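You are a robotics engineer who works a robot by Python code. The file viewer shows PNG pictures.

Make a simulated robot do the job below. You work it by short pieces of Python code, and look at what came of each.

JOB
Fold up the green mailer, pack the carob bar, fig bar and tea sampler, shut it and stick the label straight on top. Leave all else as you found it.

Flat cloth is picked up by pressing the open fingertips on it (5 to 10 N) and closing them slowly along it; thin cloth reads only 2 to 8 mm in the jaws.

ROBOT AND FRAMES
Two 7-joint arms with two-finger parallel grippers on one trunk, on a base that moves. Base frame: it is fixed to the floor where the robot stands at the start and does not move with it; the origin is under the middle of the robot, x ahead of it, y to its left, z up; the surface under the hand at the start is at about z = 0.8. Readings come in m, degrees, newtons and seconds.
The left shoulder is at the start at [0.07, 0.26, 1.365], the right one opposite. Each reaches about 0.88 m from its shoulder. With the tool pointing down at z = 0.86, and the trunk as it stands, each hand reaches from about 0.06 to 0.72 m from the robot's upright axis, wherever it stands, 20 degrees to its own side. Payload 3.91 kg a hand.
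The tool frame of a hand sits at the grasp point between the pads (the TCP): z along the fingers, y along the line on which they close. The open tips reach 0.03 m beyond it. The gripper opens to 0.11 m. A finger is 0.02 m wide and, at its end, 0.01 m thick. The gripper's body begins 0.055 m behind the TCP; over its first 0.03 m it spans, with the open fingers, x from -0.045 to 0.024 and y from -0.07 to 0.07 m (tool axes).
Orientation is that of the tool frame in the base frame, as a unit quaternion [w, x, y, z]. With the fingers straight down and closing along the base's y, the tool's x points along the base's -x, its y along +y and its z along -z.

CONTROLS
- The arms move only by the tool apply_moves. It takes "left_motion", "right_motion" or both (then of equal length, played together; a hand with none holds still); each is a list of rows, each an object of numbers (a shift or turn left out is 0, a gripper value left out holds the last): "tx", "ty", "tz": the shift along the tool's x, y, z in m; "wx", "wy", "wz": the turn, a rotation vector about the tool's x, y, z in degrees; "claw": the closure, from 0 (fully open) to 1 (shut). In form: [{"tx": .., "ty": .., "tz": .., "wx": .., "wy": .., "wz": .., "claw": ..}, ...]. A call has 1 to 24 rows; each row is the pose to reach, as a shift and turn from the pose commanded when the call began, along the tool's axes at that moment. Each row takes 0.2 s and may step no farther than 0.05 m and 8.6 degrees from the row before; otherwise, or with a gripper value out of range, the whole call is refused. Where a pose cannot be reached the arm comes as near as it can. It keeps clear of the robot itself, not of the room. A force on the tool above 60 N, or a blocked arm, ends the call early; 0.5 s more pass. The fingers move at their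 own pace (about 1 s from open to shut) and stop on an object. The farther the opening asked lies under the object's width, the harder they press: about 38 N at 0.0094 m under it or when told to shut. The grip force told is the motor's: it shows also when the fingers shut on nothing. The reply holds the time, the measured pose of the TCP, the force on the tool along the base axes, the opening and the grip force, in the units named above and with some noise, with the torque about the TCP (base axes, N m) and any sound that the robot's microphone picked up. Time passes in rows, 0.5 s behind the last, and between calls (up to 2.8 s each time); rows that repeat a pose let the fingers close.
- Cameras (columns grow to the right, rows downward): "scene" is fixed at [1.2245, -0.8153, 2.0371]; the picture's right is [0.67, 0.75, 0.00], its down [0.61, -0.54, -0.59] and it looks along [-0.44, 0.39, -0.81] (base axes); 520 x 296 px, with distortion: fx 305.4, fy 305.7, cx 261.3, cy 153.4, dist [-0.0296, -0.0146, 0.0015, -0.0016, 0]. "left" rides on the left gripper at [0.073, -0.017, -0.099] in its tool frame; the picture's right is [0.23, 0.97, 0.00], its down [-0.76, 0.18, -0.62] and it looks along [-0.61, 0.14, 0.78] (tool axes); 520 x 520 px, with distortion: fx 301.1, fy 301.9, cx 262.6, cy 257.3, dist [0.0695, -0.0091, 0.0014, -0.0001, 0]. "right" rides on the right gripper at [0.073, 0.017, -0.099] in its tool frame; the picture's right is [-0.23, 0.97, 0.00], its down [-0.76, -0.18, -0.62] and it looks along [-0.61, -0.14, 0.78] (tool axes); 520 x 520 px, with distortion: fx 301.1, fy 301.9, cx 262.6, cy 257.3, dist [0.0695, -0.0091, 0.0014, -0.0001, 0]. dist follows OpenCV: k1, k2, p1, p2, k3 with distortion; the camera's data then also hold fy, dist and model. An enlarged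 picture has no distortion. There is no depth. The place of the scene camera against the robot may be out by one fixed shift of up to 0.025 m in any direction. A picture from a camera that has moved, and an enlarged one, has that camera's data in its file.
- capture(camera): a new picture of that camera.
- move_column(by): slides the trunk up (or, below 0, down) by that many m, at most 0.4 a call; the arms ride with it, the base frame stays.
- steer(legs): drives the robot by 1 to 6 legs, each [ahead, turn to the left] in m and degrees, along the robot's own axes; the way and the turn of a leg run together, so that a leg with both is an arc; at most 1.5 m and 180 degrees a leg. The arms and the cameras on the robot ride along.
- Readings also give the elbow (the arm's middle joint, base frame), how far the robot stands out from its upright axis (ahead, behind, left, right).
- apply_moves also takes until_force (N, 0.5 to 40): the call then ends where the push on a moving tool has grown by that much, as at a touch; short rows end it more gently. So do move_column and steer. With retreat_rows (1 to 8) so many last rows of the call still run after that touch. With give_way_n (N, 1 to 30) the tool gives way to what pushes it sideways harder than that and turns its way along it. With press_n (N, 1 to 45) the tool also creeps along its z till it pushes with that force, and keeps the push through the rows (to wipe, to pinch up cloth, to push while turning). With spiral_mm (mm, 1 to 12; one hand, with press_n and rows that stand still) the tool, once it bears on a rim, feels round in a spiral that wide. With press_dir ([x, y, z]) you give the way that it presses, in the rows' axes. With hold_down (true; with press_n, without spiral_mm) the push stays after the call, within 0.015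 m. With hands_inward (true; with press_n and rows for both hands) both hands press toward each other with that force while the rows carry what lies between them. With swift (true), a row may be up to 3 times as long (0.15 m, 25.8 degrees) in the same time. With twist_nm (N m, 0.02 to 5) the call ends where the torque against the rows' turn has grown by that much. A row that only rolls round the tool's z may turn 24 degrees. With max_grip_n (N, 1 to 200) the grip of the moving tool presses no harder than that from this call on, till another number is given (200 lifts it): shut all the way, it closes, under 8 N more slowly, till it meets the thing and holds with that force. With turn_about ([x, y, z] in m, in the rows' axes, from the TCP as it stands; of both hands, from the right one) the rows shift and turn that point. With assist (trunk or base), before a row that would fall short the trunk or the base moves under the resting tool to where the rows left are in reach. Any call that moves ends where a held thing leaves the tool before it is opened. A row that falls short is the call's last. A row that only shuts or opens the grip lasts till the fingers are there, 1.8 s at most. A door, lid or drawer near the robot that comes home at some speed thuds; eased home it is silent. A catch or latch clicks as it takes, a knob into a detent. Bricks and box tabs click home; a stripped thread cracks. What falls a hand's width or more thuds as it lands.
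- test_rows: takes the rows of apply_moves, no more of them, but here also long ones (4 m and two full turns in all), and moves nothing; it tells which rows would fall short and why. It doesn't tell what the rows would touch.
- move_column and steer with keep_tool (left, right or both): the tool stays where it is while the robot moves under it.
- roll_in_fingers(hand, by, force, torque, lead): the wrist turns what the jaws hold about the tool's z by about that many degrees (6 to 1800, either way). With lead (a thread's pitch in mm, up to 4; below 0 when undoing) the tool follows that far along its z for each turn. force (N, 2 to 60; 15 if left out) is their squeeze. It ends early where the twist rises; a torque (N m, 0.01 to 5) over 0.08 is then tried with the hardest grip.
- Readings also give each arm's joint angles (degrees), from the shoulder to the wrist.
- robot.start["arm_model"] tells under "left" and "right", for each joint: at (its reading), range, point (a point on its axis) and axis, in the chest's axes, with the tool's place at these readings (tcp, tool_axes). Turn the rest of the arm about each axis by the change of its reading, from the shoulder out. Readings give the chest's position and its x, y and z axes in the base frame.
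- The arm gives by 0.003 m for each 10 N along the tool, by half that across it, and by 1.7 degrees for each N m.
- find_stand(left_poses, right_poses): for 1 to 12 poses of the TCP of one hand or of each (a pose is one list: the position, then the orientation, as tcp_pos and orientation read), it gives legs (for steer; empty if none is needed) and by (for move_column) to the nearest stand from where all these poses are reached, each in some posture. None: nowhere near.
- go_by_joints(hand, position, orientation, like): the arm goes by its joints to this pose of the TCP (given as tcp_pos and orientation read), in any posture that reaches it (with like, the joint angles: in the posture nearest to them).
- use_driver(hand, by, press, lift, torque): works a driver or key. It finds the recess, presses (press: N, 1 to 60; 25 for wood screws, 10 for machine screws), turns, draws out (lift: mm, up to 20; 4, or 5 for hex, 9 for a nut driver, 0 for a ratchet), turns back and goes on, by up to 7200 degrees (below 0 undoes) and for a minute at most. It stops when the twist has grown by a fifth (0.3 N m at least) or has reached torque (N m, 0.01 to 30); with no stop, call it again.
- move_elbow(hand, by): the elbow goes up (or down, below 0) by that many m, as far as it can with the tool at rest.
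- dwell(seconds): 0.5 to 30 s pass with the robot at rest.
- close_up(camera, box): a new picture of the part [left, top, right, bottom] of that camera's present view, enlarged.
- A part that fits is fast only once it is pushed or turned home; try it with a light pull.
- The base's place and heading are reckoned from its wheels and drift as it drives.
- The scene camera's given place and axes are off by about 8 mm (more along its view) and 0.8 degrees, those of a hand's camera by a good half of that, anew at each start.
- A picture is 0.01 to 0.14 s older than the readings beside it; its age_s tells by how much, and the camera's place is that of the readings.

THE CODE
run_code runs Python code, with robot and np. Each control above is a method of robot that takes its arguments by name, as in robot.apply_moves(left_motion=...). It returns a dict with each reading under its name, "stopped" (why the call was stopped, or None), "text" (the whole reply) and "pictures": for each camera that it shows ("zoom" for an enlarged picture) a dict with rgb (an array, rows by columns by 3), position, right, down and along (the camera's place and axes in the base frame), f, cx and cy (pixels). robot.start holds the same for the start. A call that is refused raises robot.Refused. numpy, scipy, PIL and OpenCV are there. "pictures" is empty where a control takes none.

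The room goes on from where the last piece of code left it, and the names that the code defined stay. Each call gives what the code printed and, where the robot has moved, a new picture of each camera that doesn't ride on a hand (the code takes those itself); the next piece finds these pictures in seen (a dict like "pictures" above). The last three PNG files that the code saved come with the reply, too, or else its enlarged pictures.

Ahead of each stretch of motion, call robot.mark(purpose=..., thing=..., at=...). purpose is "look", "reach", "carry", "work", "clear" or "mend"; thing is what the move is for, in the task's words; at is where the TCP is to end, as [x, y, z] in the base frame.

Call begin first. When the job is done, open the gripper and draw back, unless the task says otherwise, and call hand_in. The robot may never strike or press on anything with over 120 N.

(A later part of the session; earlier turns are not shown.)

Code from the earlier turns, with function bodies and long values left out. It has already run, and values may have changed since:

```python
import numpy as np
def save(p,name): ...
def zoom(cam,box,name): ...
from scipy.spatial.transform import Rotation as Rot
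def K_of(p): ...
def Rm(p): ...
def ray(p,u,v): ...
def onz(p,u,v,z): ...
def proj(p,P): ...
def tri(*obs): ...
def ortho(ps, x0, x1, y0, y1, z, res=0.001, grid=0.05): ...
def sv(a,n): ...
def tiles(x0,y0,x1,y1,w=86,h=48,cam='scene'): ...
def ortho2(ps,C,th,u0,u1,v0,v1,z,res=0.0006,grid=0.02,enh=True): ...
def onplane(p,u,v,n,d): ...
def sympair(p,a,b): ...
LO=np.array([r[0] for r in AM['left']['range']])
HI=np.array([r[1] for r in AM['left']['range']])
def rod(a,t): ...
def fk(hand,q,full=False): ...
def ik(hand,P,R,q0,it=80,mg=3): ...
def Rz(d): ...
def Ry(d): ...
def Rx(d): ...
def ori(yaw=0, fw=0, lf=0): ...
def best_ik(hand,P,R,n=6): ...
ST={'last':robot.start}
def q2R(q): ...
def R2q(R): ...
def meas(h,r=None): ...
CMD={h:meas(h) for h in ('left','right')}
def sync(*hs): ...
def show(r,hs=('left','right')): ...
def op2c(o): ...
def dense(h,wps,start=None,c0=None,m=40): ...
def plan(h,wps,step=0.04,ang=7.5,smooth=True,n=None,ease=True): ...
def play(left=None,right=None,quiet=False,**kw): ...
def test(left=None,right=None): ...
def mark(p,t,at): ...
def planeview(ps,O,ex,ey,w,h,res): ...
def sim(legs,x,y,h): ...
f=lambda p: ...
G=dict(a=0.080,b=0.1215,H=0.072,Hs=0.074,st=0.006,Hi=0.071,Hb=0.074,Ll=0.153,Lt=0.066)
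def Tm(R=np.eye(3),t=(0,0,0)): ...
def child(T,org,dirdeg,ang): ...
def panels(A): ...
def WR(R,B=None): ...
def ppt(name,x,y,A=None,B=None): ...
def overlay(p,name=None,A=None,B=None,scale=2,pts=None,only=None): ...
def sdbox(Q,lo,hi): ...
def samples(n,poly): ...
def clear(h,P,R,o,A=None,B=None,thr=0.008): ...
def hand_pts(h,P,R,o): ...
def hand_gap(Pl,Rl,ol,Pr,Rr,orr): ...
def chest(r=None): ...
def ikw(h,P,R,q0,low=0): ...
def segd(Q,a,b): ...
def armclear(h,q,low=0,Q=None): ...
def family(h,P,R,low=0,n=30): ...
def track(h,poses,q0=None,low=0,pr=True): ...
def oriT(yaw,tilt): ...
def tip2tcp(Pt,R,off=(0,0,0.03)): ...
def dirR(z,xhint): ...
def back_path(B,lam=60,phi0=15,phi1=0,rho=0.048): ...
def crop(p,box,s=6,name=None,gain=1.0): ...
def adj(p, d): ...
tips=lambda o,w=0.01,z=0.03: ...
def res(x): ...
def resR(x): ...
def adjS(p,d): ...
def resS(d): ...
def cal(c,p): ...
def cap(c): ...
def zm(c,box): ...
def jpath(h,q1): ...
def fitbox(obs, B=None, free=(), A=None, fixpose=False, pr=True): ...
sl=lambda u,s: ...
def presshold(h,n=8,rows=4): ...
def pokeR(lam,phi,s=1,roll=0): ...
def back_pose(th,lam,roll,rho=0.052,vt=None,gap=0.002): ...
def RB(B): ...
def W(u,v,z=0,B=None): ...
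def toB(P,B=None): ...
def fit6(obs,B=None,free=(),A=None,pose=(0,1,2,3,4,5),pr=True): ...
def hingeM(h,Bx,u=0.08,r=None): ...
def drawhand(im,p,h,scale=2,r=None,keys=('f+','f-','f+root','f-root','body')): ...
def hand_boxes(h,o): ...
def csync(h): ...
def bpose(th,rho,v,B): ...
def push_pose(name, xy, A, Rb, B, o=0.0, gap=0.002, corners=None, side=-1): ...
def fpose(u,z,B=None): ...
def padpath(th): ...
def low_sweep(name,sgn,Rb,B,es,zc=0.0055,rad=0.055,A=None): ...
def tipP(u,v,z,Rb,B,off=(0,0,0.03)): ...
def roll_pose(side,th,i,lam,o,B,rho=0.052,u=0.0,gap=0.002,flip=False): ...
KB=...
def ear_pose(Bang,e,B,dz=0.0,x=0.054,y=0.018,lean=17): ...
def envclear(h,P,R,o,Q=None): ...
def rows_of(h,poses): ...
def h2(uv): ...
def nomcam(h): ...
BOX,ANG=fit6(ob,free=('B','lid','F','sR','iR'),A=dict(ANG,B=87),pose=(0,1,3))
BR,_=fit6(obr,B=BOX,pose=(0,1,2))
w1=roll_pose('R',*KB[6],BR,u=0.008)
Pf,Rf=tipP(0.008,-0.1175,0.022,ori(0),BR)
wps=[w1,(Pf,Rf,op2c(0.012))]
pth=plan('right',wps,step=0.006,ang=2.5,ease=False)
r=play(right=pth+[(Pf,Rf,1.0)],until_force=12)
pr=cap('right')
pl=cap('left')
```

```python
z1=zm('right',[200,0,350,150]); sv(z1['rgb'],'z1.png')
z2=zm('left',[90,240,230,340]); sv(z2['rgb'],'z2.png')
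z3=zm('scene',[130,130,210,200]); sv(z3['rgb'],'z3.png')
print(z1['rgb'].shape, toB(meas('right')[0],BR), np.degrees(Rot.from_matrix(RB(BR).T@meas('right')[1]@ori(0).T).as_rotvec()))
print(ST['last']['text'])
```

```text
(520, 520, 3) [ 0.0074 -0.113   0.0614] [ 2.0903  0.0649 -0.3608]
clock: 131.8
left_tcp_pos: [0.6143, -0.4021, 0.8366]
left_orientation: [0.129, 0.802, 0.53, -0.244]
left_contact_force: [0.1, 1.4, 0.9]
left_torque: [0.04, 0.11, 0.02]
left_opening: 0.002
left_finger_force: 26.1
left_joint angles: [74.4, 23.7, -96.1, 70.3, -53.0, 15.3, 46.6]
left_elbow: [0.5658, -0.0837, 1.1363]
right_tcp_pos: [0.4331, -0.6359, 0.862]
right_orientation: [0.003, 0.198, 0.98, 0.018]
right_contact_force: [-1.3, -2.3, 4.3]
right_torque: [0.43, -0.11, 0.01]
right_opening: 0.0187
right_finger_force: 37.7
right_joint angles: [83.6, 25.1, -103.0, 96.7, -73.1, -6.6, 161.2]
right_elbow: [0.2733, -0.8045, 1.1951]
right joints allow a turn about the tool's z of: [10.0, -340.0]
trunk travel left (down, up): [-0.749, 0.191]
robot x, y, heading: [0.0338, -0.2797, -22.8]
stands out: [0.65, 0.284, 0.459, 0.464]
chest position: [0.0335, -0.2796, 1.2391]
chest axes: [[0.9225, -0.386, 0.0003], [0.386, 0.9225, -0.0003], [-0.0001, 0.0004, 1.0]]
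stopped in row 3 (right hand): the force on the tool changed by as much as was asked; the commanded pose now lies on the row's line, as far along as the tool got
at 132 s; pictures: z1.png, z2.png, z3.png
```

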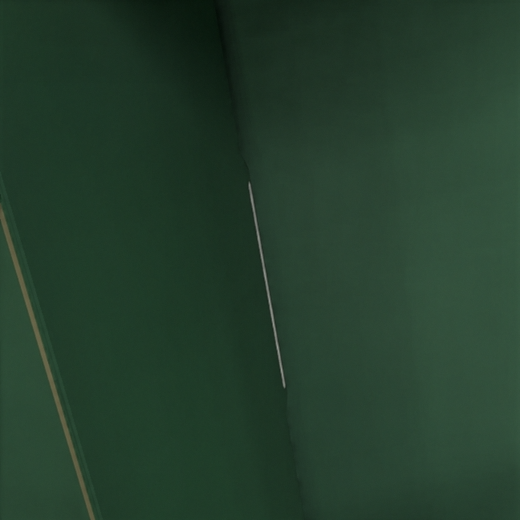

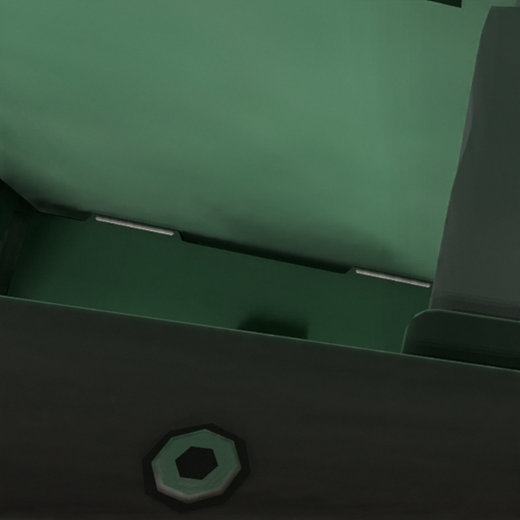

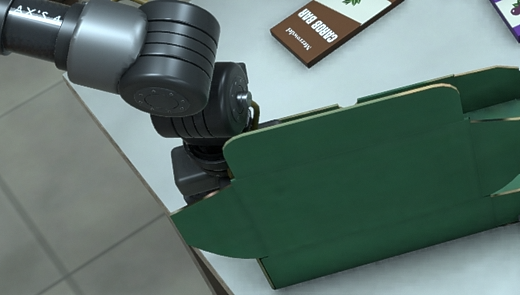

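```python
sync('right')
Pa,Ra=tipP(0.008,-0.112,0.030,ori(0),BR)
Pb,Rb_=tipP(0.008,-0.112,0.008,ori(0),BR)
print(clear('right',Pb,Rb_,0.03,dict(ANG,sR=90,iR=166),BR))
mark('work','green mailer: right side tabs',Pb)
pth=[(Pa,Ra,op2c(0.030)),((Pa+Pb)/2,Ra,op2c(0.030)),(Pb,Ra,op2c(0.030)),(Pb,Ra,op2c(0.030))]
r=play(right=pth,until_force=12)
print(toB(meas('right')[0],BR))
```

```text
['f-/eFR 6', 'f-root/eFR 6', 'f-/eBR -5', 'f-root/eBR -5', 'f-/sR 6', 'f-root/sR 5', 'f-root/pR 5', 'f+/iR 2']
t 133.7 stopped: stopped in row 4 (right hand): the force on the tool changed by as much as was asked; the commanded pose now lies on the row's line, as far along as the tool got
  right [ 0.4349 -0.6334  0.8456] F [0.9, 1.6, 0.1] T [0.03, -0.01, -0.03] open 0.0305 grip 1.2 q [  84   22 -108   94  -72   -7  162] elb [ 0.29 -0.79  1.19]
  >> right joints allow a turn about the tool's z of: [10.0, -340.0] | stopped in row 4 (right hand): the force on the tool changed by as much as was asked; the commanded pose now lies on the row's line, as far along as the tool got
[ 0.0082 -0.11    0.045 ]
at 134 s; pictures: scene
```

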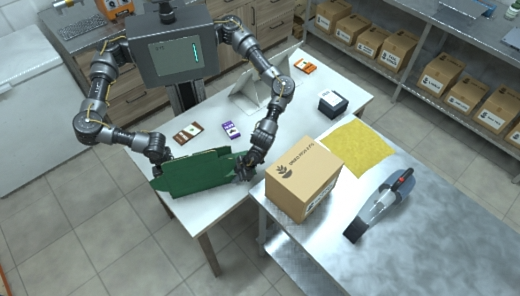

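```python
pr=cap('right'); overlay(pr,'r.png',dict(ANG,sR=90,iR=163),BR)
z2=zm('left',[90,240,230,340]); sv(z2['rgb'],'z2.png')
print(ST['last']['text'])
print(np.degrees(Rot.from_matrix(RB(BR).T@meas('right')[1]@ori(0).T).as_rotvec()))
```

```text
clock: 133.7
left_tcp_pos: [0.6145, -0.4031, 0.8366]
left_orientation: [0.128, 0.803, 0.529, -0.244]
left_contact_force: [-0.3, -1.6, 0.5]
left_torque: [0.03, 0.17, -0.02]
left_opening: 0.002
left_finger_force: 26.1
left_joint angles: [74.3, 23.6, -96.1, 70.1, -52.9, 15.4, 46.6]
left_elbow: [0.563, -0.0852, 1.1354]
right_tcp_pos: [0.4349, -0.6334, 0.8456]
right_orientation: [-0.002, 0.194, 0.981, -0.007]
right_contact_force: [0.9, 1.6, 0.1]
right_torque: [0.03, -0.01, -0.03]
right_opening: 0.0305
right_finger_force: 1.2
right_joint angles: [83.9, 21.8, -107.6, 94.4, -71.5, -7.3, 162.1]
right_elbow: [0.2866, -0.7879, 1.1914]
right joints allow a turn about the tool's z of: [10.0, -340.0]
trunk travel left (down, up): [-0.75, 0.19]
robot x, y, heading: [0.0338, -0.2797, -22.8]
stands out: [0.651, 0.284, 0.458, 0.446]
chest position: [0.0341, -0.2798, 1.24]
chest axes: [[0.9225, -0.3859, -0.0002], [0.3859, 0.9225, 0.0], [0.0001, -0.0001, 1.0]]
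stopped in row 4 (right hand): the force on the tool changed by as much as was asked; the commanded pose now lies on the row's line, as far along as the tool got
[-0.8314  0.0684  0.1112]
at 134 s; pictures: r.png, z2.png
```

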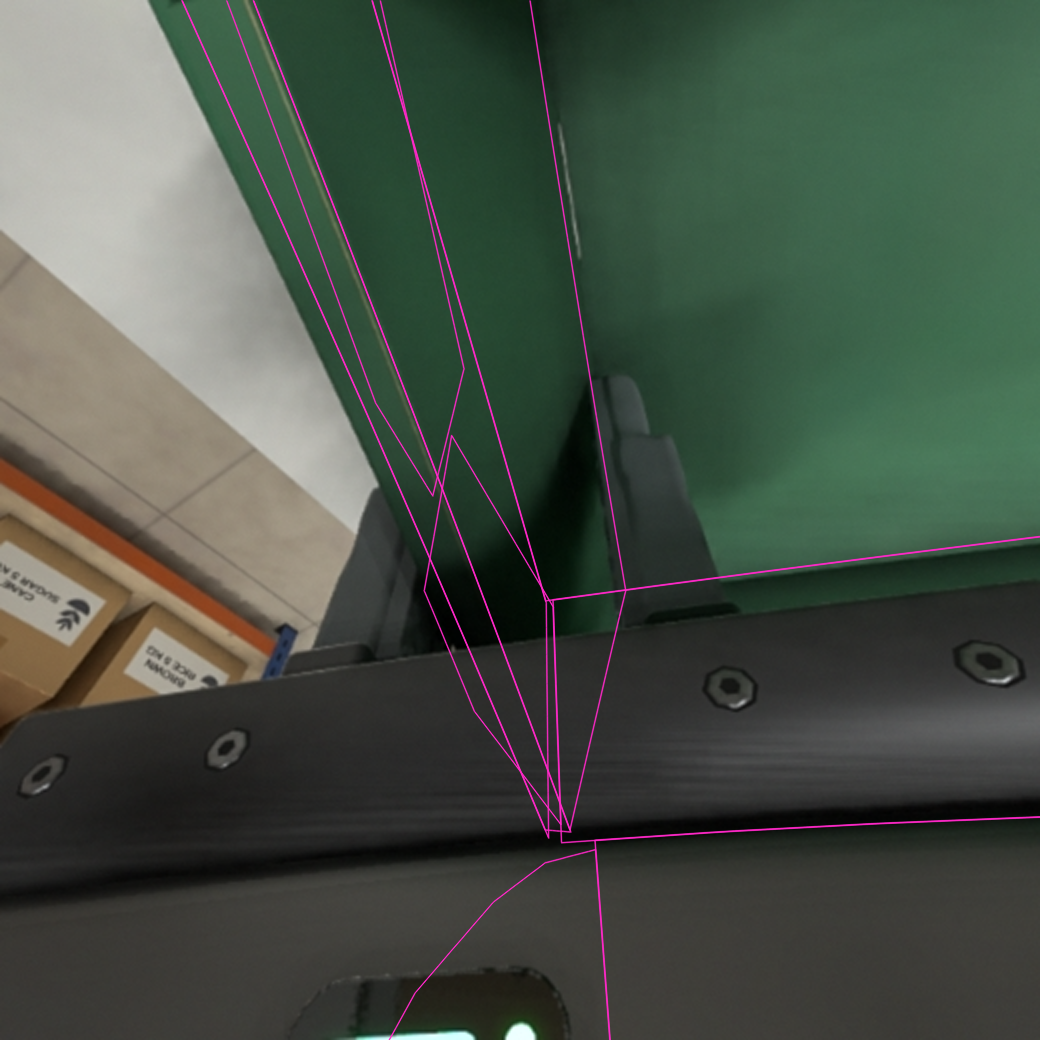

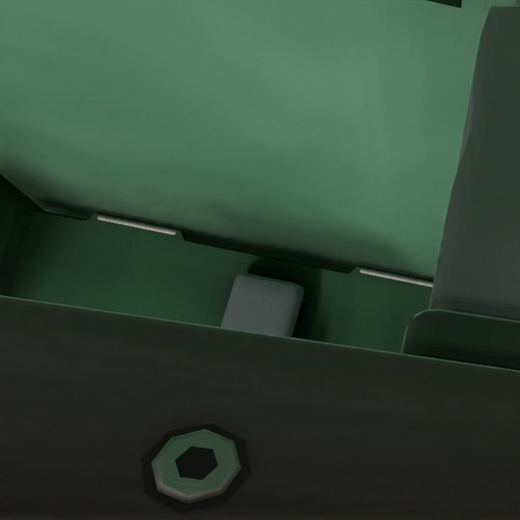

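```python
sync('right')
wp=[(-0.1125,op2c(0.022)),(-0.115,op2c(0.014)),(-0.117,1.0),(-0.117,1.0)]
pth=[(*tipP(0.008,v,0.0145,ori(0),BR),c) for v,c in wp]
mark('work','green mailer: right side tabs',pth[-1][0])
r=play(right=pth,until_force=25); show(r,['left'])
print(toB(meas('right')[0],BR))
pr=cap('right'); overlay(pr,'r.png',dict(ANG,sR=90,iR=180),BR)
z2=zm('left',[90,240,230,340]); sv(z2['rgb'],'z2.png')
```

```text
t 135.0 stopped: None
  right [ 0.4315 -0.6412  0.8466] F [-2.8, -1.6, 6.7] T [-0.08, -0.16, -0.01] open 0.0089 grip 33.8 q [  84   24 -107   95  -71   -7  161] elb [ 0.28 -0.8   1.19]
  >> right joints allow a turn about the tool's z of: [10.0, -340.0]
t 135.0 stopped: None
  left [ 0.6133 -0.4029  0.8356] F [2.0, 1.2, -0.3] T [-0.02, 0.11, 0.03] open 0.002 grip 25.8 q [ 74  24 -96  70 -53  15  47] elb [ 0.56 -0.09  1.14]
  >> right joints allow a turn about the tool's z of: [10.0, -340.0]
[ 0.008  -0.1185  0.046 ]
at 135 s; pictures: scene, r.png, z2.png
```

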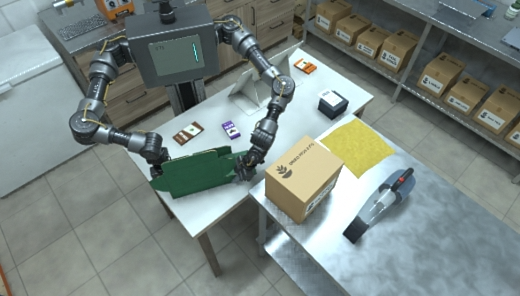

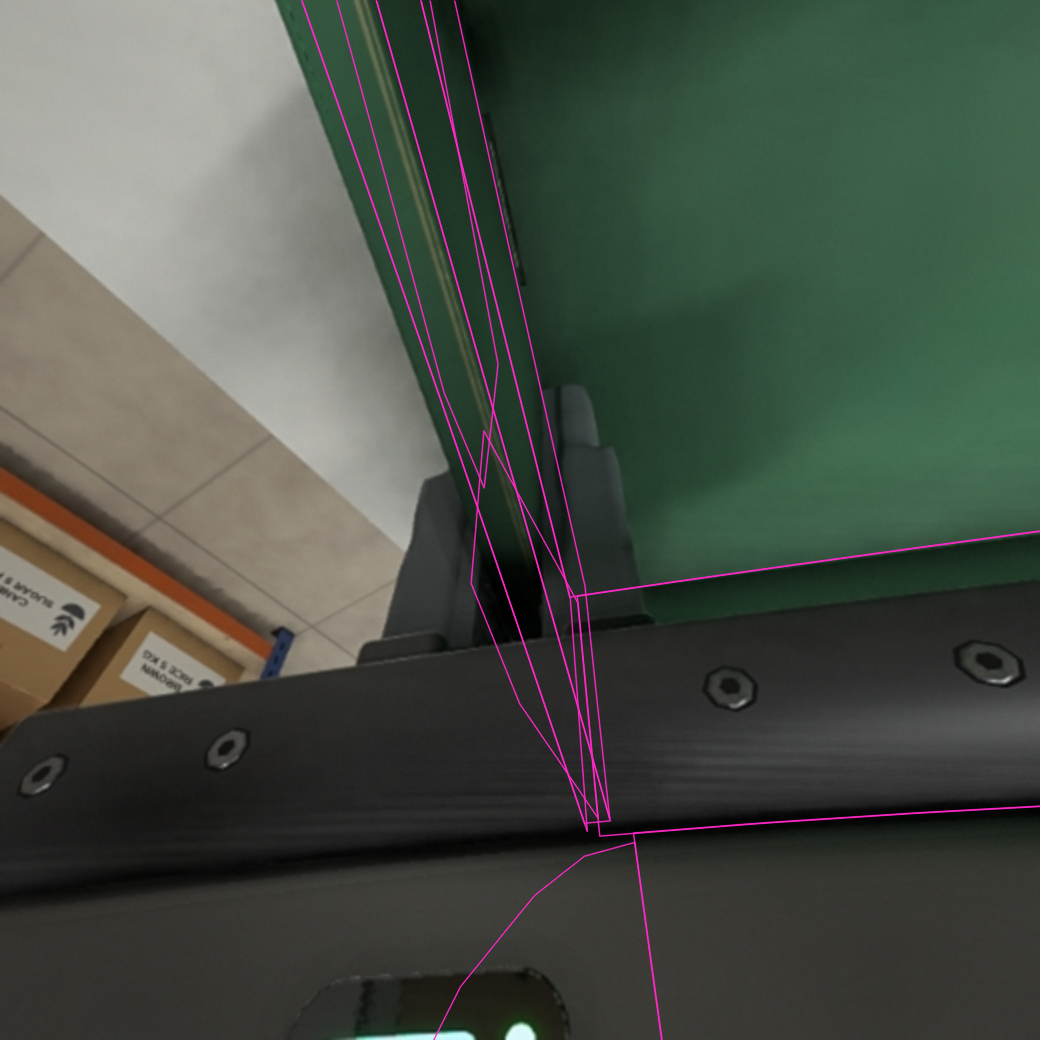

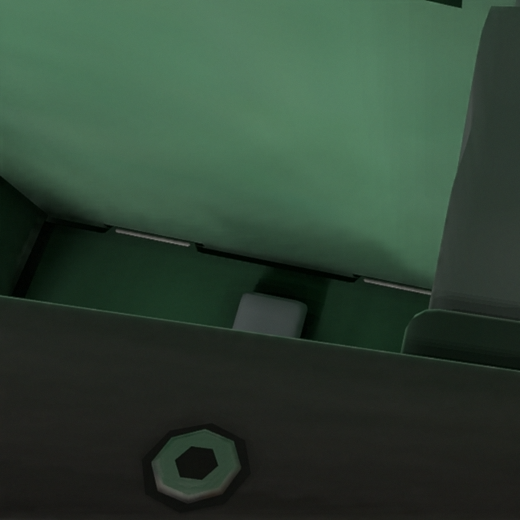

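```python
print(ST['last']['text'])
z1=zm('right',[205,40,295,160]); sv(np.clip(z1['rgb']*2.2,0,255).astype(np.uint8),'z1.png')
z2=zm('left',[100,270,160,310]); sv(np.clip(z2['rgb']*1.8,0,255).astype(np.uint8),'z2.png')
z3=zm('right',[120,0,270,120]); sv(np.clip(z3['rgb']*2.0,0,255).astype(np.uint8),'z3.png')
```

```text
clock: 135.0
left_tcp_pos: [0.6133, -0.4029, 0.8356]
left_orientation: [0.13, 0.802, 0.53, -0.242]
left_contact_force: [2.0, 1.2, -0.3]
left_torque: [-0.02, 0.11, 0.03]
left_opening: 0.002
left_finger_force: 25.8
left_joint angles: [74.3, 23.7, -96.0, 70.2, -52.8, 15.2, 46.7]
left_elbow: [0.563, -0.0852, 1.1354]
right_tcp_pos: [0.4315, -0.6412, 0.8466]
right_orientation: [0.0, 0.194, 0.981, 0.001]
right_contact_force: [-2.8, -1.6, 6.7]
right_torque: [-0.08, -0.16, -0.01]
right_opening: 0.0089
right_finger_force: 33.8
right_joint angles: [83.9, 23.5, -107.2, 95.1, -70.9, -7.3, 160.9]
right_elbow: [0.2777, -0.7972, 1.1904]
right joints allow a turn about the tool's z of: [10.0, -340.0]
trunk travel left (down, up): [-0.75, 0.19]
robot x, y, heading: [0.0338, -0.2797, -22.8]
stands out: [0.65, 0.284, 0.458, 0.457]
chest position: [0.0334, -0.2794, 1.2392]
chest axes: [[0.9225, -0.3859, 0.0005], [0.3859, 0.9225, -0.0002], [-0.0004, 0.0004, 1.0]]
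at 135 s; pictures: z1.png, z2.png, z3.png
```

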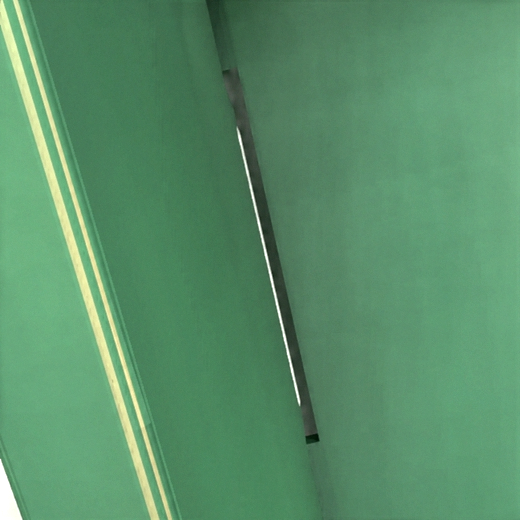

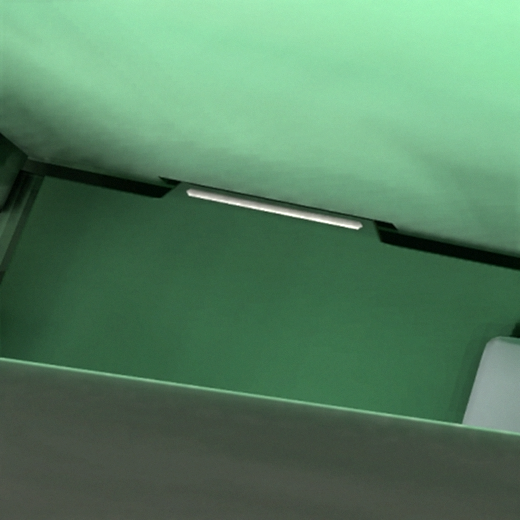

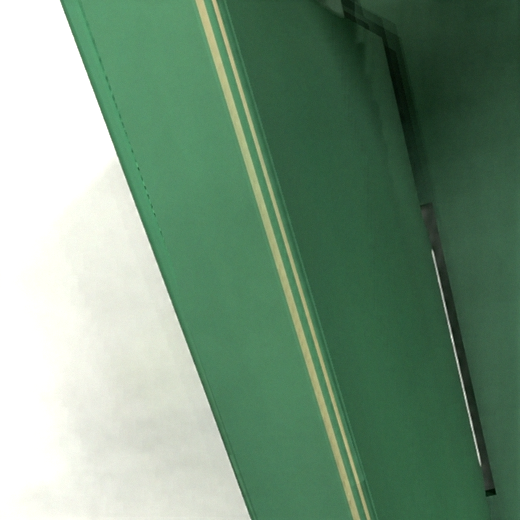

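```python
csync('right'); P,R=CMD['right']
mark('work','green mailer: right side tabs',P-[0,0,0.005])
pth=[(P,R,1.0),(P-[0,0,0.0015],R,1.0),(P-[0,0,0.003],R,1.0),(P-[0,0,0.005],R,1.0)]
r=play(right=pth,until_force=22,max_grip_n=8); show(r,['left'])
print(toB(meas('right')[0],BR))
z1=zm('right',[205,40,295,160]); sv(np.clip(z1['rgb']*2.2,0,255).astype(np.uint8),'z1.png')
z2=zm('left',[100,270,160,310]); sv(np.clip(z2['rgb']*1.8,0,255).astype(np.uint8),'z2.png')
```

```text
!! off by right [ 0.0011 -0.0007  0.006 ]
t 136.2 stopped: None
  right [ 0.433  -0.6417  0.8456] F [-0.6, -3.4, 15.6] T [-0.1, 0.08, 0.01] open 0.0095 grip 10.5 q [  84   23 -107   95  -71   -8  161] elb [ 0.28 -0.8   1.19]
  >> right joints allow a turn about the tool's z of: [10.0, -340.0] | heard: click, click
t 136.2 stopped: None
  left [ 0.6132 -0.4029  0.8358] F [1.7, 1.6, 0.3] T [0.05, 0.07, 0.03] open 0.002 grip 26.4 q [ 74  24 -96  70 -53  15  47] elb [ 0.56 -0.09  1.14]
  >> right joints allow a turn about the tool's z of: [10.0, -340.0] | heard: click, click
[ 0.0096 -0.1184  0.045 ]
at 136 s; pictures: scene, z1.png, z2.png
```

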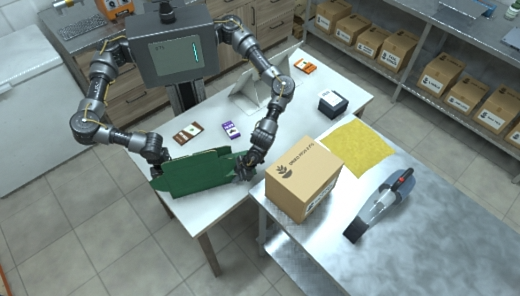

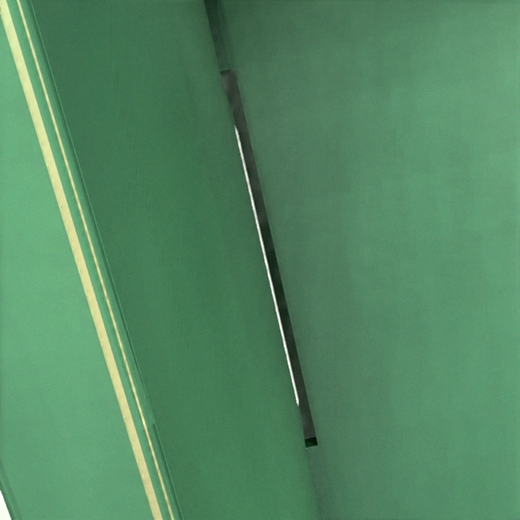

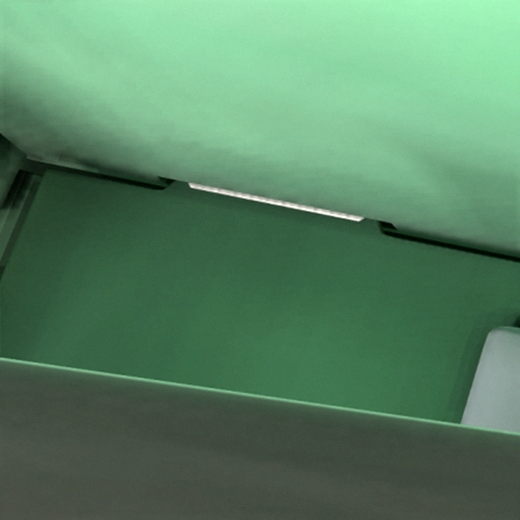

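```python
ANG.update(sR=90,iR=180,eFR=90,eBR=90)
print(toB(meas('left')[0],BOX))
```

```text
[0.0816 0.1682 0.033 ]
at 136 s; pictures: none, as the robot has not moved
```

```python
def ear_pose(name,e,r,zt,Rb,o,fs,B,A,gap=0.001):
    sgn=-1 if name in('eFR','eBL') else 1
    if fs==0: cs=np.array([(x,y,0.03) for x in (-0.01,0.01) for y in (-0.01,0.01)])
    else: cs=np.array([(x,fs*(o/2+y),0.03) for x in (-0.01,0.01) for y in (0,0.01)])
    P,R,c=push_pose(name,(r,sgn*0.014),dict(A,**{name:e}),Rb,B,o=o,corners=cs,gap=gap)
    al=np.array([(x,s*(o/2+y),0.03) for x in (-0.01,0.01) for y in (0,0.01) for s in (1,-1)])
    zl=min(toB(P+R@a,B)[2] for a in al)
    return P+[0,0,zt-zl],R,c
A0=dict(ANG,B=85)
KE=[(3,0.038,0.005,-87,31,1,0.010),(15,0.045,0.006,-75,28,3,0.012),(30,0.051,0.006,-60,22,5,0.013),(45,0.055,0.006,-45,15,6,0.014),(60,0.057,0.006,-30,9,7,0.014),(75,0.058,0.006,-16,5,8,0.015),(90,0.059,0.006,-6,4,8,0.018),(105,0.06,0.006,-2,4,8,0.023),(118,0.061,0.006,0,4,8,0.028),(129,0.061,0.006,0,4,8,0.032)]
def Rear(yaw,lam,tau): return Rz(yaw+90)@ori(-90,-tau,-lam)
WE=[]
for e,r_,zt,yaw,lam,tau,o in KE:
    w=ear_pose('eBL',e,r_,zt,Rear(yaw,lam,tau),o,1,BOX,A0); WE.append(w)
    print(e,np.round(toB(w[0],BOX),3),clear('left',w[0],w[1],o,dict(A0,eBL=e),BOX,0.007),envclear('left',w[0],w[1],o))
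track('left',WE)
pth=plan('left',WE,step=0.015,ang=7.5); test(left=pth)
```

```text
3 [0.075 0.172 0.036] ['f+/eBL -0', 'f+root/eBL -2', 'bump/wL 6', 'f+/sL 5', 'f-/sL 6'] house 45
15 [0.063 0.175 0.038] ['f+/eBL 1', 'f+root/eBL 0', 'f+/sL 6'] house 63
30 [0.048 0.172 0.039] ['f+/eBL 1', 'f+root/eBL 2', 'f+/sL 6'] body 86
45 [0.035 0.162 0.039] ['f+/eBL 2', 'f+root/eBL 3', 'f+/sL 6'] body 101
60 [0.027 0.148 0.039] ['f+/eBL 1', 'f+root/eBL 4', 'f+/sL 6'] body 115
75 [0.022 0.133 0.039] ['f+/eBL 1', 'f+root/eBL 5', 'f-root/eBL 7', 'f+/sL 6'] house 129
90 [0.019 0.117 0.039] ['f+/eBL 1', 'f+root/eBL 5', 'f+/sL 6'] house 143
105 [0.019 0.1   0.039] ['f+/base 6', 'f+/eBL 1', 'f+root/eBL 6'] bump 153
118 [0.021 0.084 0.04 ] ['f+/base 6', 'f+/eBL 1', 'f+root/eBL 6'] house 159
129 [0.025 0.073 0.04 ] ['f+/base 6', 'f+/eBL 1', 'f+root/eBL 6'] house 160
   end q [ 71   6 -86  78 -79 -19 158] err 0.0002 clr 0.055 elb [ 0.53 -0.2   1.12]
TEST 16 rows: every row is in reach
at 136 s; pictures: scene
```

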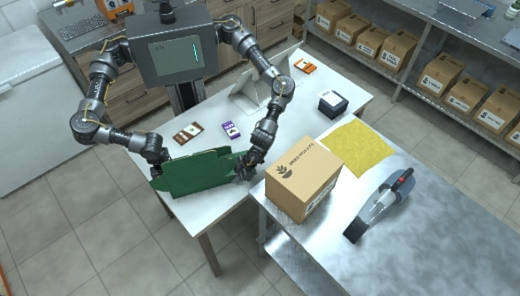

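```python
P,R=meas('right')
mark('work','green mailer: hold right wall',P)
r=play(right=[(P-[0,0,0.0012],R,1.0)],max_grip_n=30)
mark('work','green mailer: left back ear',WE[-1][0])
pth=plan('left',WE,step=0.015,ang=7.5)
r=play(left=pth,until_force=9); show(r,['right'])
print(toB(meas('left')[0],BOX))
pl=cap('left'); overlay(pl,'l.png',dict(A0,eBL=129),BOX)
pr=cap('right'); overlay(pr,'r.png',dict(A0,eBL=129),BR)
```

```text
t 136.9 stopped: None
  right [ 0.4331 -0.6417  0.8455] F [-1.8, -2.2, 3.6] T [0.08, 0.13, 0.03] open 0.009 grip 38.1 q [  84   23 -107   95  -71   -8  161] elb [ 0.28 -0.8   1.19]
  >> right joints allow a turn about the tool's z of: [10.0, -340.0]
  !! off by left [ 0.001  -0.0026  0.0022]
t 143.6 stopped: None
  left [ 0.5253 -0.4723  0.8449] F [0.0, 1.5, 0.5] T [0.05, 0.0, 0.04] open 0.032 grip 0.4 q [ 74   6 -90  79 -75 -16 160] elb [ 0.54 -0.2   1.13]
  >> left joints allow a turn about the tool's z of: [360.0, -10.0]
t 143.6 stopped: None
  right [ 0.4322 -0.6397  0.8456] F [0.0, -1.4, 4.7] T [0.14, 0.22, -0.07] open 0.009 grip 38.0 q [  84   23 -107   95  -71   -8  161] elb [ 0.28 -0.8   1.19]
  >> left joints allow a turn about the tool's z of: [360.0, -10.0]
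[0.0269 0.0705 0.0421]
at 144 s; pictures: scene, l.png, r.png
```

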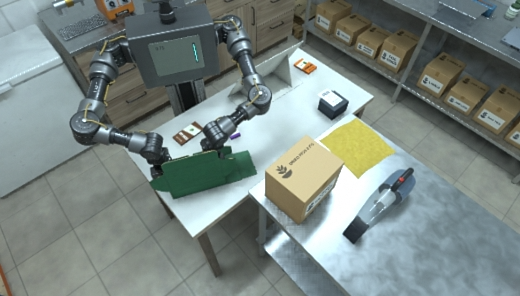

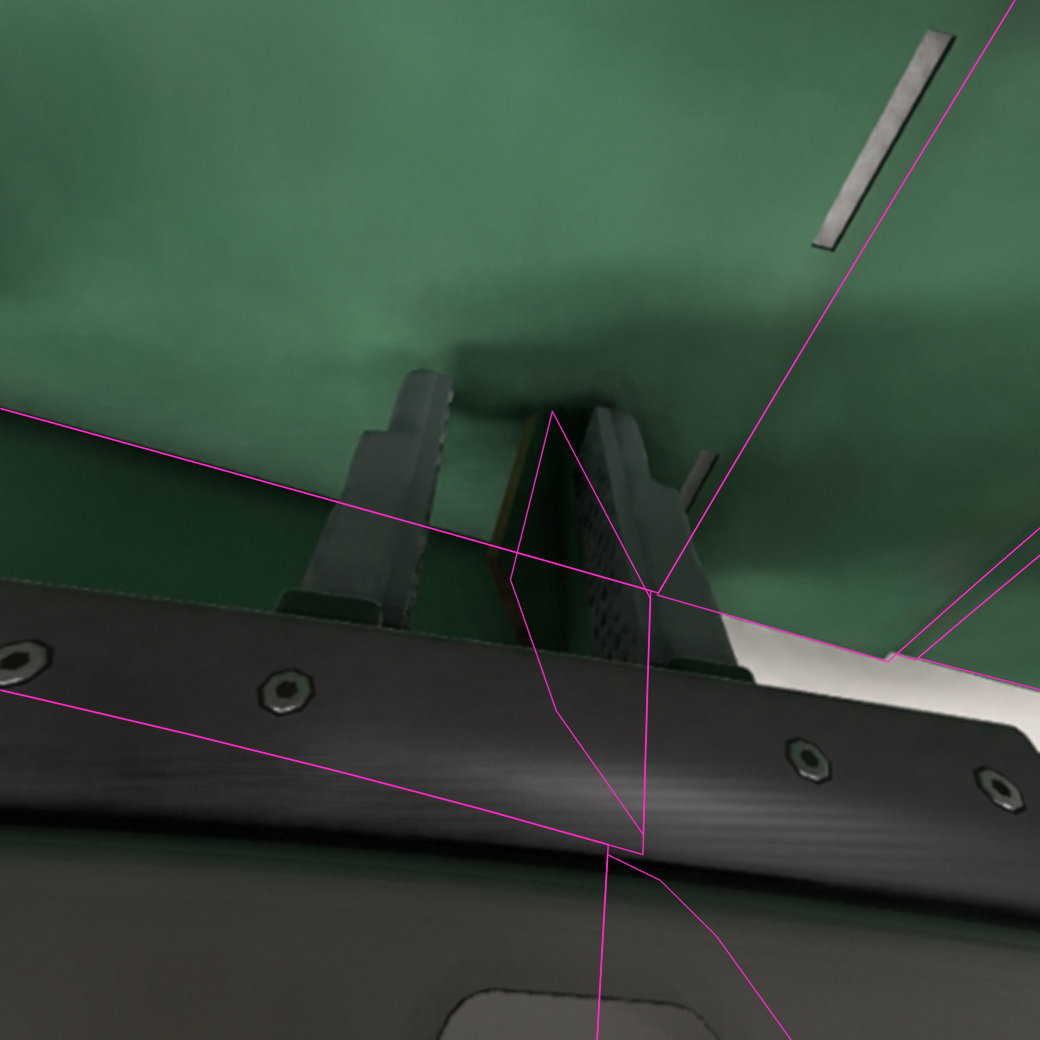

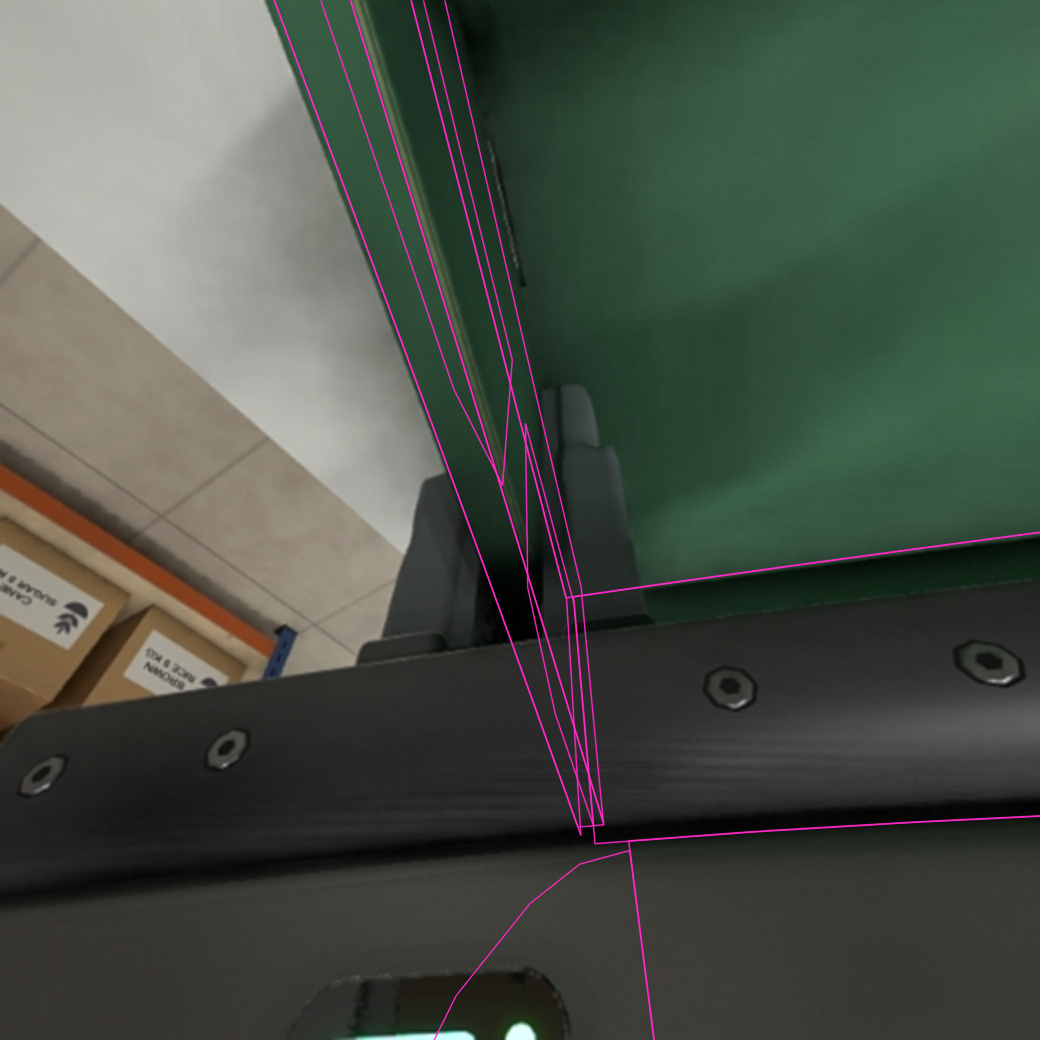

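```python
A1=dict(A0,eBL=82)
WG=[(*tipP(0.010,0.100,0.009,ori(0,2,-8),BOX),op2c(0.028)),
    (*tipP(-0.012,0.128,0.011,ori(-4,4,-8),BOX),op2c(0.022)),
    (*tipP(-0.040,0.185,0.013,ori(-10,8,-8),BOX),op2c(0.004)),
    (*tipP(-0.068,0.213,0.013,ori(-15,11,-7),BOX),1.0),
    (*tipP(-0.095,0.208,0.012,ori(-18,13,-6),BOX),1.0)]
for w,o in zip(WG,(0.028,0.022,0.004,0,0)): print(np.round(toB(w[0],BOX),3),clear('left',w[0],w[1],o,A1,BOX,0.007))
KF=[(-6,-20,14,-5),(10,-20,14,-7),(30,-20,13,-10),(50,-18,10,-12),(70,-15,6,-13),(90,-12,2,-13),(110,-10,-3,-12),(130,-8,-6,-11)]
WF=[]
for e,yaw,fw,lf in KF:
    w=ear_pose('eFL',e,0.057,0.005,ori(yaw,fw,lf),0,0,BOX,A1); WF.append(w)
    print(e,np.round(toB(w[0],BOX),3),clear('left',w[0],w[1],0,dict(A1,eFL=max(e,0)),BOX,0.007))
track('left',WG+WF)
sync('left')
p1=plan('left',WG+WF[:1],step=0.025); test(left=p1+WF)
```

```text
[0.009 0.104 0.039] ['f+/base 6', 'f+/eBL 1', 'f+root/eBL -6', 'f+/sL 6']
[-0.014  0.132  0.041] []
[-0.044  0.189  0.042] []
[-0.074  0.217  0.042] []
[-0.102  0.211  0.041] []
-6 [-0.107  0.177  0.037] []
10 [-0.09   0.181  0.037] ['f+/eFL 2', 'f+root/eFL 7', 'f-/eFL 3', 'f+/sL 7']
30 [-0.069  0.18   0.037] ['f+/eFL 3', 'f-/eFL 2', 'f+/sL 5', 'f-/sL 6']
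50 [-0.051  0.173  0.038] ['f+/eFL 7', 'f-/eFL 2', 'f-root/eFL 6', 'f+/sL 6', 'f-/sL 7']
70 [-0.035  0.159  0.038] ['f-/eFL 2', 'f-root/eFL 4', 'f+/sL 5']
90 [-0.024  0.138  0.037] ['f-/eFL 2', 'f-root/eFL 3', 'f+/sL 5']
110 [-0.021  0.117  0.037] ['f+/base 5', 'f-/eFL 1', 'f-root/eFL 2', 'f+/sL 5']
130 [-0.024  0.099  0.037] ['f+/base 5', 'f-/eFL 2', 'f-root/eFL 3']
   end q [ 73  12 -91  87 -76  -8 155] err 0.0101 clr 0.069 elb [ 0.55 -0.16  1.13]
TEST 19 rows: left hand would fall short: row 10, 11, 12 (row 10: joint 5, 7 at its end (1 is at the shoulder); short by 0.006 m and 1.0 degrees; another posture of the arm reaches the last pose; with assist the robot looks for a place from which the rows are in reach)
at 144 s; pictures: scene
```

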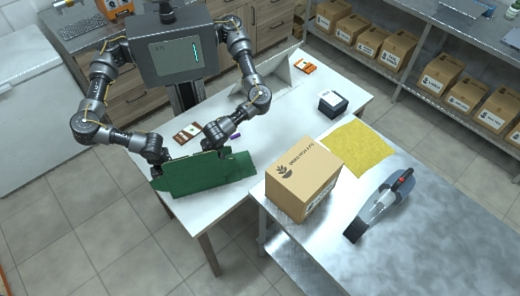

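```python
print(LO,HI)
WG=[(*tipP(0.010,0.100,0.009,ori(-2,1,-9),BOX),op2c(0.028)),
    (*tipP(-0.013,0.128,0.011,ori(-10,1,-11),BOX),op2c(0.022)),
    (*tipP(-0.040,0.185,0.013,ori(-24,3,-14),BOX),op2c(0.004)),
    (*tipP(-0.068,0.212,0.013,ori(-34,5,-15),BOX),1.0),
    (*tipP(-0.097,0.206,0.012,ori(-40,6,-16),BOX),1.0)]
for w,o in zip(WG,(0.028,0.022,0.004,0,0)): print(np.round(toB(w[0],BOX),3),clear('left',w[0],w[1],o,A1,BOX,0.007))
KF=[(-6,-42,7,-16),(10,-42,7,-16),(30,-40,6,-16),(50,-35,5,-16),(70,-28,3,-16),(90,-20,0,-16),(110,-14,-4,-15),(130,-10,-7,-14)]
WF=[]
for e,yaw,fw,lf in KF:
    w=ear_pose('eFL',e,0.057,0.005,ori(yaw,fw,lf),0,0,BOX,A1); WF.append(w)
    print(e,np.round(toB(w[0],BOX),3),clear('left',w[0],w[1],0,dict(A1,eFL=max(e,0)),BOX,0.007))
q=None
for w in WG+WF: q=track('left',[w],q)
p1=plan('left',WG+WF[:1],step=0.025); test(left=p1+WF)
```

```text
[ -66.  -23. -147.    2.  -84. -115. -172.] [170. 147. 147. 144.  84. 115. 172.]
[0.009 0.105 0.039] ['f+/base 5', 'f+/eBL 1', 'f+root/eBL -7', 'f+/sL 5']
[-0.014  0.134  0.04 ] ['f+/sL 7']
[-0.042  0.192  0.042] []
[-0.071  0.22   0.042] []
[-0.1    0.214  0.041] []
-6 [-0.105  0.182  0.038] []
10 [-0.088  0.186  0.038] ['f+/eFL 2', 'f+root/eFL 3', 'f-/eFL 7', 'f+/sL 6']
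30 [-0.066  0.183  0.038] ['f+/eFL 2', 'f+root/eFL 6', 'f-/eFL 3', 'f+/sL 5', 'f-/sL 7']
50 [-0.047  0.174  0.038] ['f+/eFL 4', 'f-/eFL 1', 'f+/sL 5', 'f-/sL 7']
70 [-0.033  0.16   0.038] ['f-/eFL 2', 'f-root/eFL 5', 'f+/sL 5']
90 [-0.023  0.141  0.037] ['f-/eFL 2', 'f-root/eFL 4', 'f+/sL 5']
110 [-0.021  0.118  0.037] ['f+/base 5', 'f-/eFL 2', 'f-root/eFL 4', 'f+/sL 5']
130 [-0.024  0.1    0.037] ['f+/base 6', 'f-/eFL 2', 'f-root/eFL 4']
   end q [ 73  12 -90  85 -76 -14 158] err 0.0000 clr 0.071 elb [ 0.55 -0.16  1.13]
   end q [ 72  18 -90  95 -75 -15 153] err 0.0000 clr 0.071 elb [ 0.56 -0.12  1.13]
   end q [ 71  30 -90 108 -71 -18 139] err 0.0002 clr 0.071 elb [ 0.56 -0.04  1.13]
   end q [ 70  36 -91 117 -68 -22 130] err 0.0000 clr 0.070 elb [0.55 0.   1.13]
   end q [ 68  37 -92 123 -68 -27 128] err 0.0000 clr 0.067 elb [0.55 0.01 1.12]
   end q [ 68  31 -93 123 -69 -30 131] err 0.0000 clr 0.065 elb [ 0.55 -0.03  1.11]
   end q [ 68  32 -93 120 -68 -28 128] err 0.0000 clr 0.066 elb [ 0.55 -0.03  1.11]
   end q [ 69  31 -92 115 -68 -24 126] err 0.0000 clr 0.068 elb [ 0.56 -0.03  1.12]
   end q [ 70  29 -91 110 -68 -21 128] err 0.0000 clr 0.068 elb [ 0.56 -0.05  1.12]
   end q [ 70  27 -90 104 -69 -18 134] err 0.0000 clr 0.068 elb [ 0.56 -0.06  1.12]
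   end q [ 70  23 -89  98 -70 -14 140] err 0.0000 clr 0.068 elb [ 0.56 -0.09  1.12]
   end q [ 71  18 -88  92 -73 -10 146] err 0.0000 clr 0.068 elb [ 0.55 -0.12  1.12]
   end q [ 71  14 -88  88 -75  -7 150] err 0.0000 clr 0.067 elb [ 0.55 -0.15  1.12]
TEST 19 rows: every row is in reach
at 144 s; pictures: scene
```

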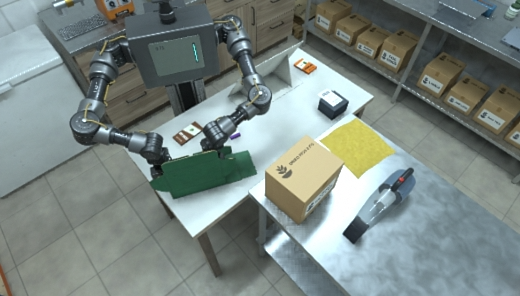

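```python
mark('reach','green mailer: left front ear',WF[0][0])
p1=plan('left',WG+WF[:1],step=0.025)
r=play(left=p1); print(toB(meas('left')[0],BOX))
pl=cap('left'); overlay(pl,'l0.png',A1,BOX)
mark('work','green mailer: left front ear',WF[-1][0])
p2=plan('left',WF[1:],step=0.015)
r=play(left=p2,until_force=8); show(r,['right'])
print(toB(meas('left')[0],BOX))
pl=cap('left'); overlay(pl,'l.png',dict(A1,eFL=130),BOX)
```

```text
!! off by left [-0.0023  0.0033  0.0022]
t 146.2 stopped: None
  left [ 0.4441 -0.3153  0.8426] F [-0.6, -0.5, 0.2] T [-0.01, 0.01, 0.04] open 0.0 grip 29.6 q [ 71  31 -98 123 -66 -29 132] elb [ 0.56 -0.03  1.13]
  >> left joints allow a turn about the tool's z of: [300.0, -40.0]
[-0.1082  0.1845  0.0398]
t 152.4 stopped: None
  left [ 0.4876 -0.4247  0.8399] F [0.9, 0.5, -0.3] T [0.02, -0.07, -0.04] open 0.0 grip 29.9 q [ 74  14 -93  88 -72  -5 152] elb [ 0.55 -0.15  1.13]
  >> left joints allow a turn about the tool's z of: [340.0, -20.0]
t 152.4 stopped: None
  right [ 0.4318 -0.6397  0.8456] F [-0.6, -0.9, 5.1] T [-0.09, -0.12, 0.09] open 0.009 grip 38.1 q [  84   23 -107   95  -71   -8  161] elb [ 0.28 -0.8   1.19]
  >> left joints allow a turn about the tool's z of: [340.0, -20.0]
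[-0.0262  0.1     0.0371]
at 152 s; pictures: scene, l0.png, l.png
```

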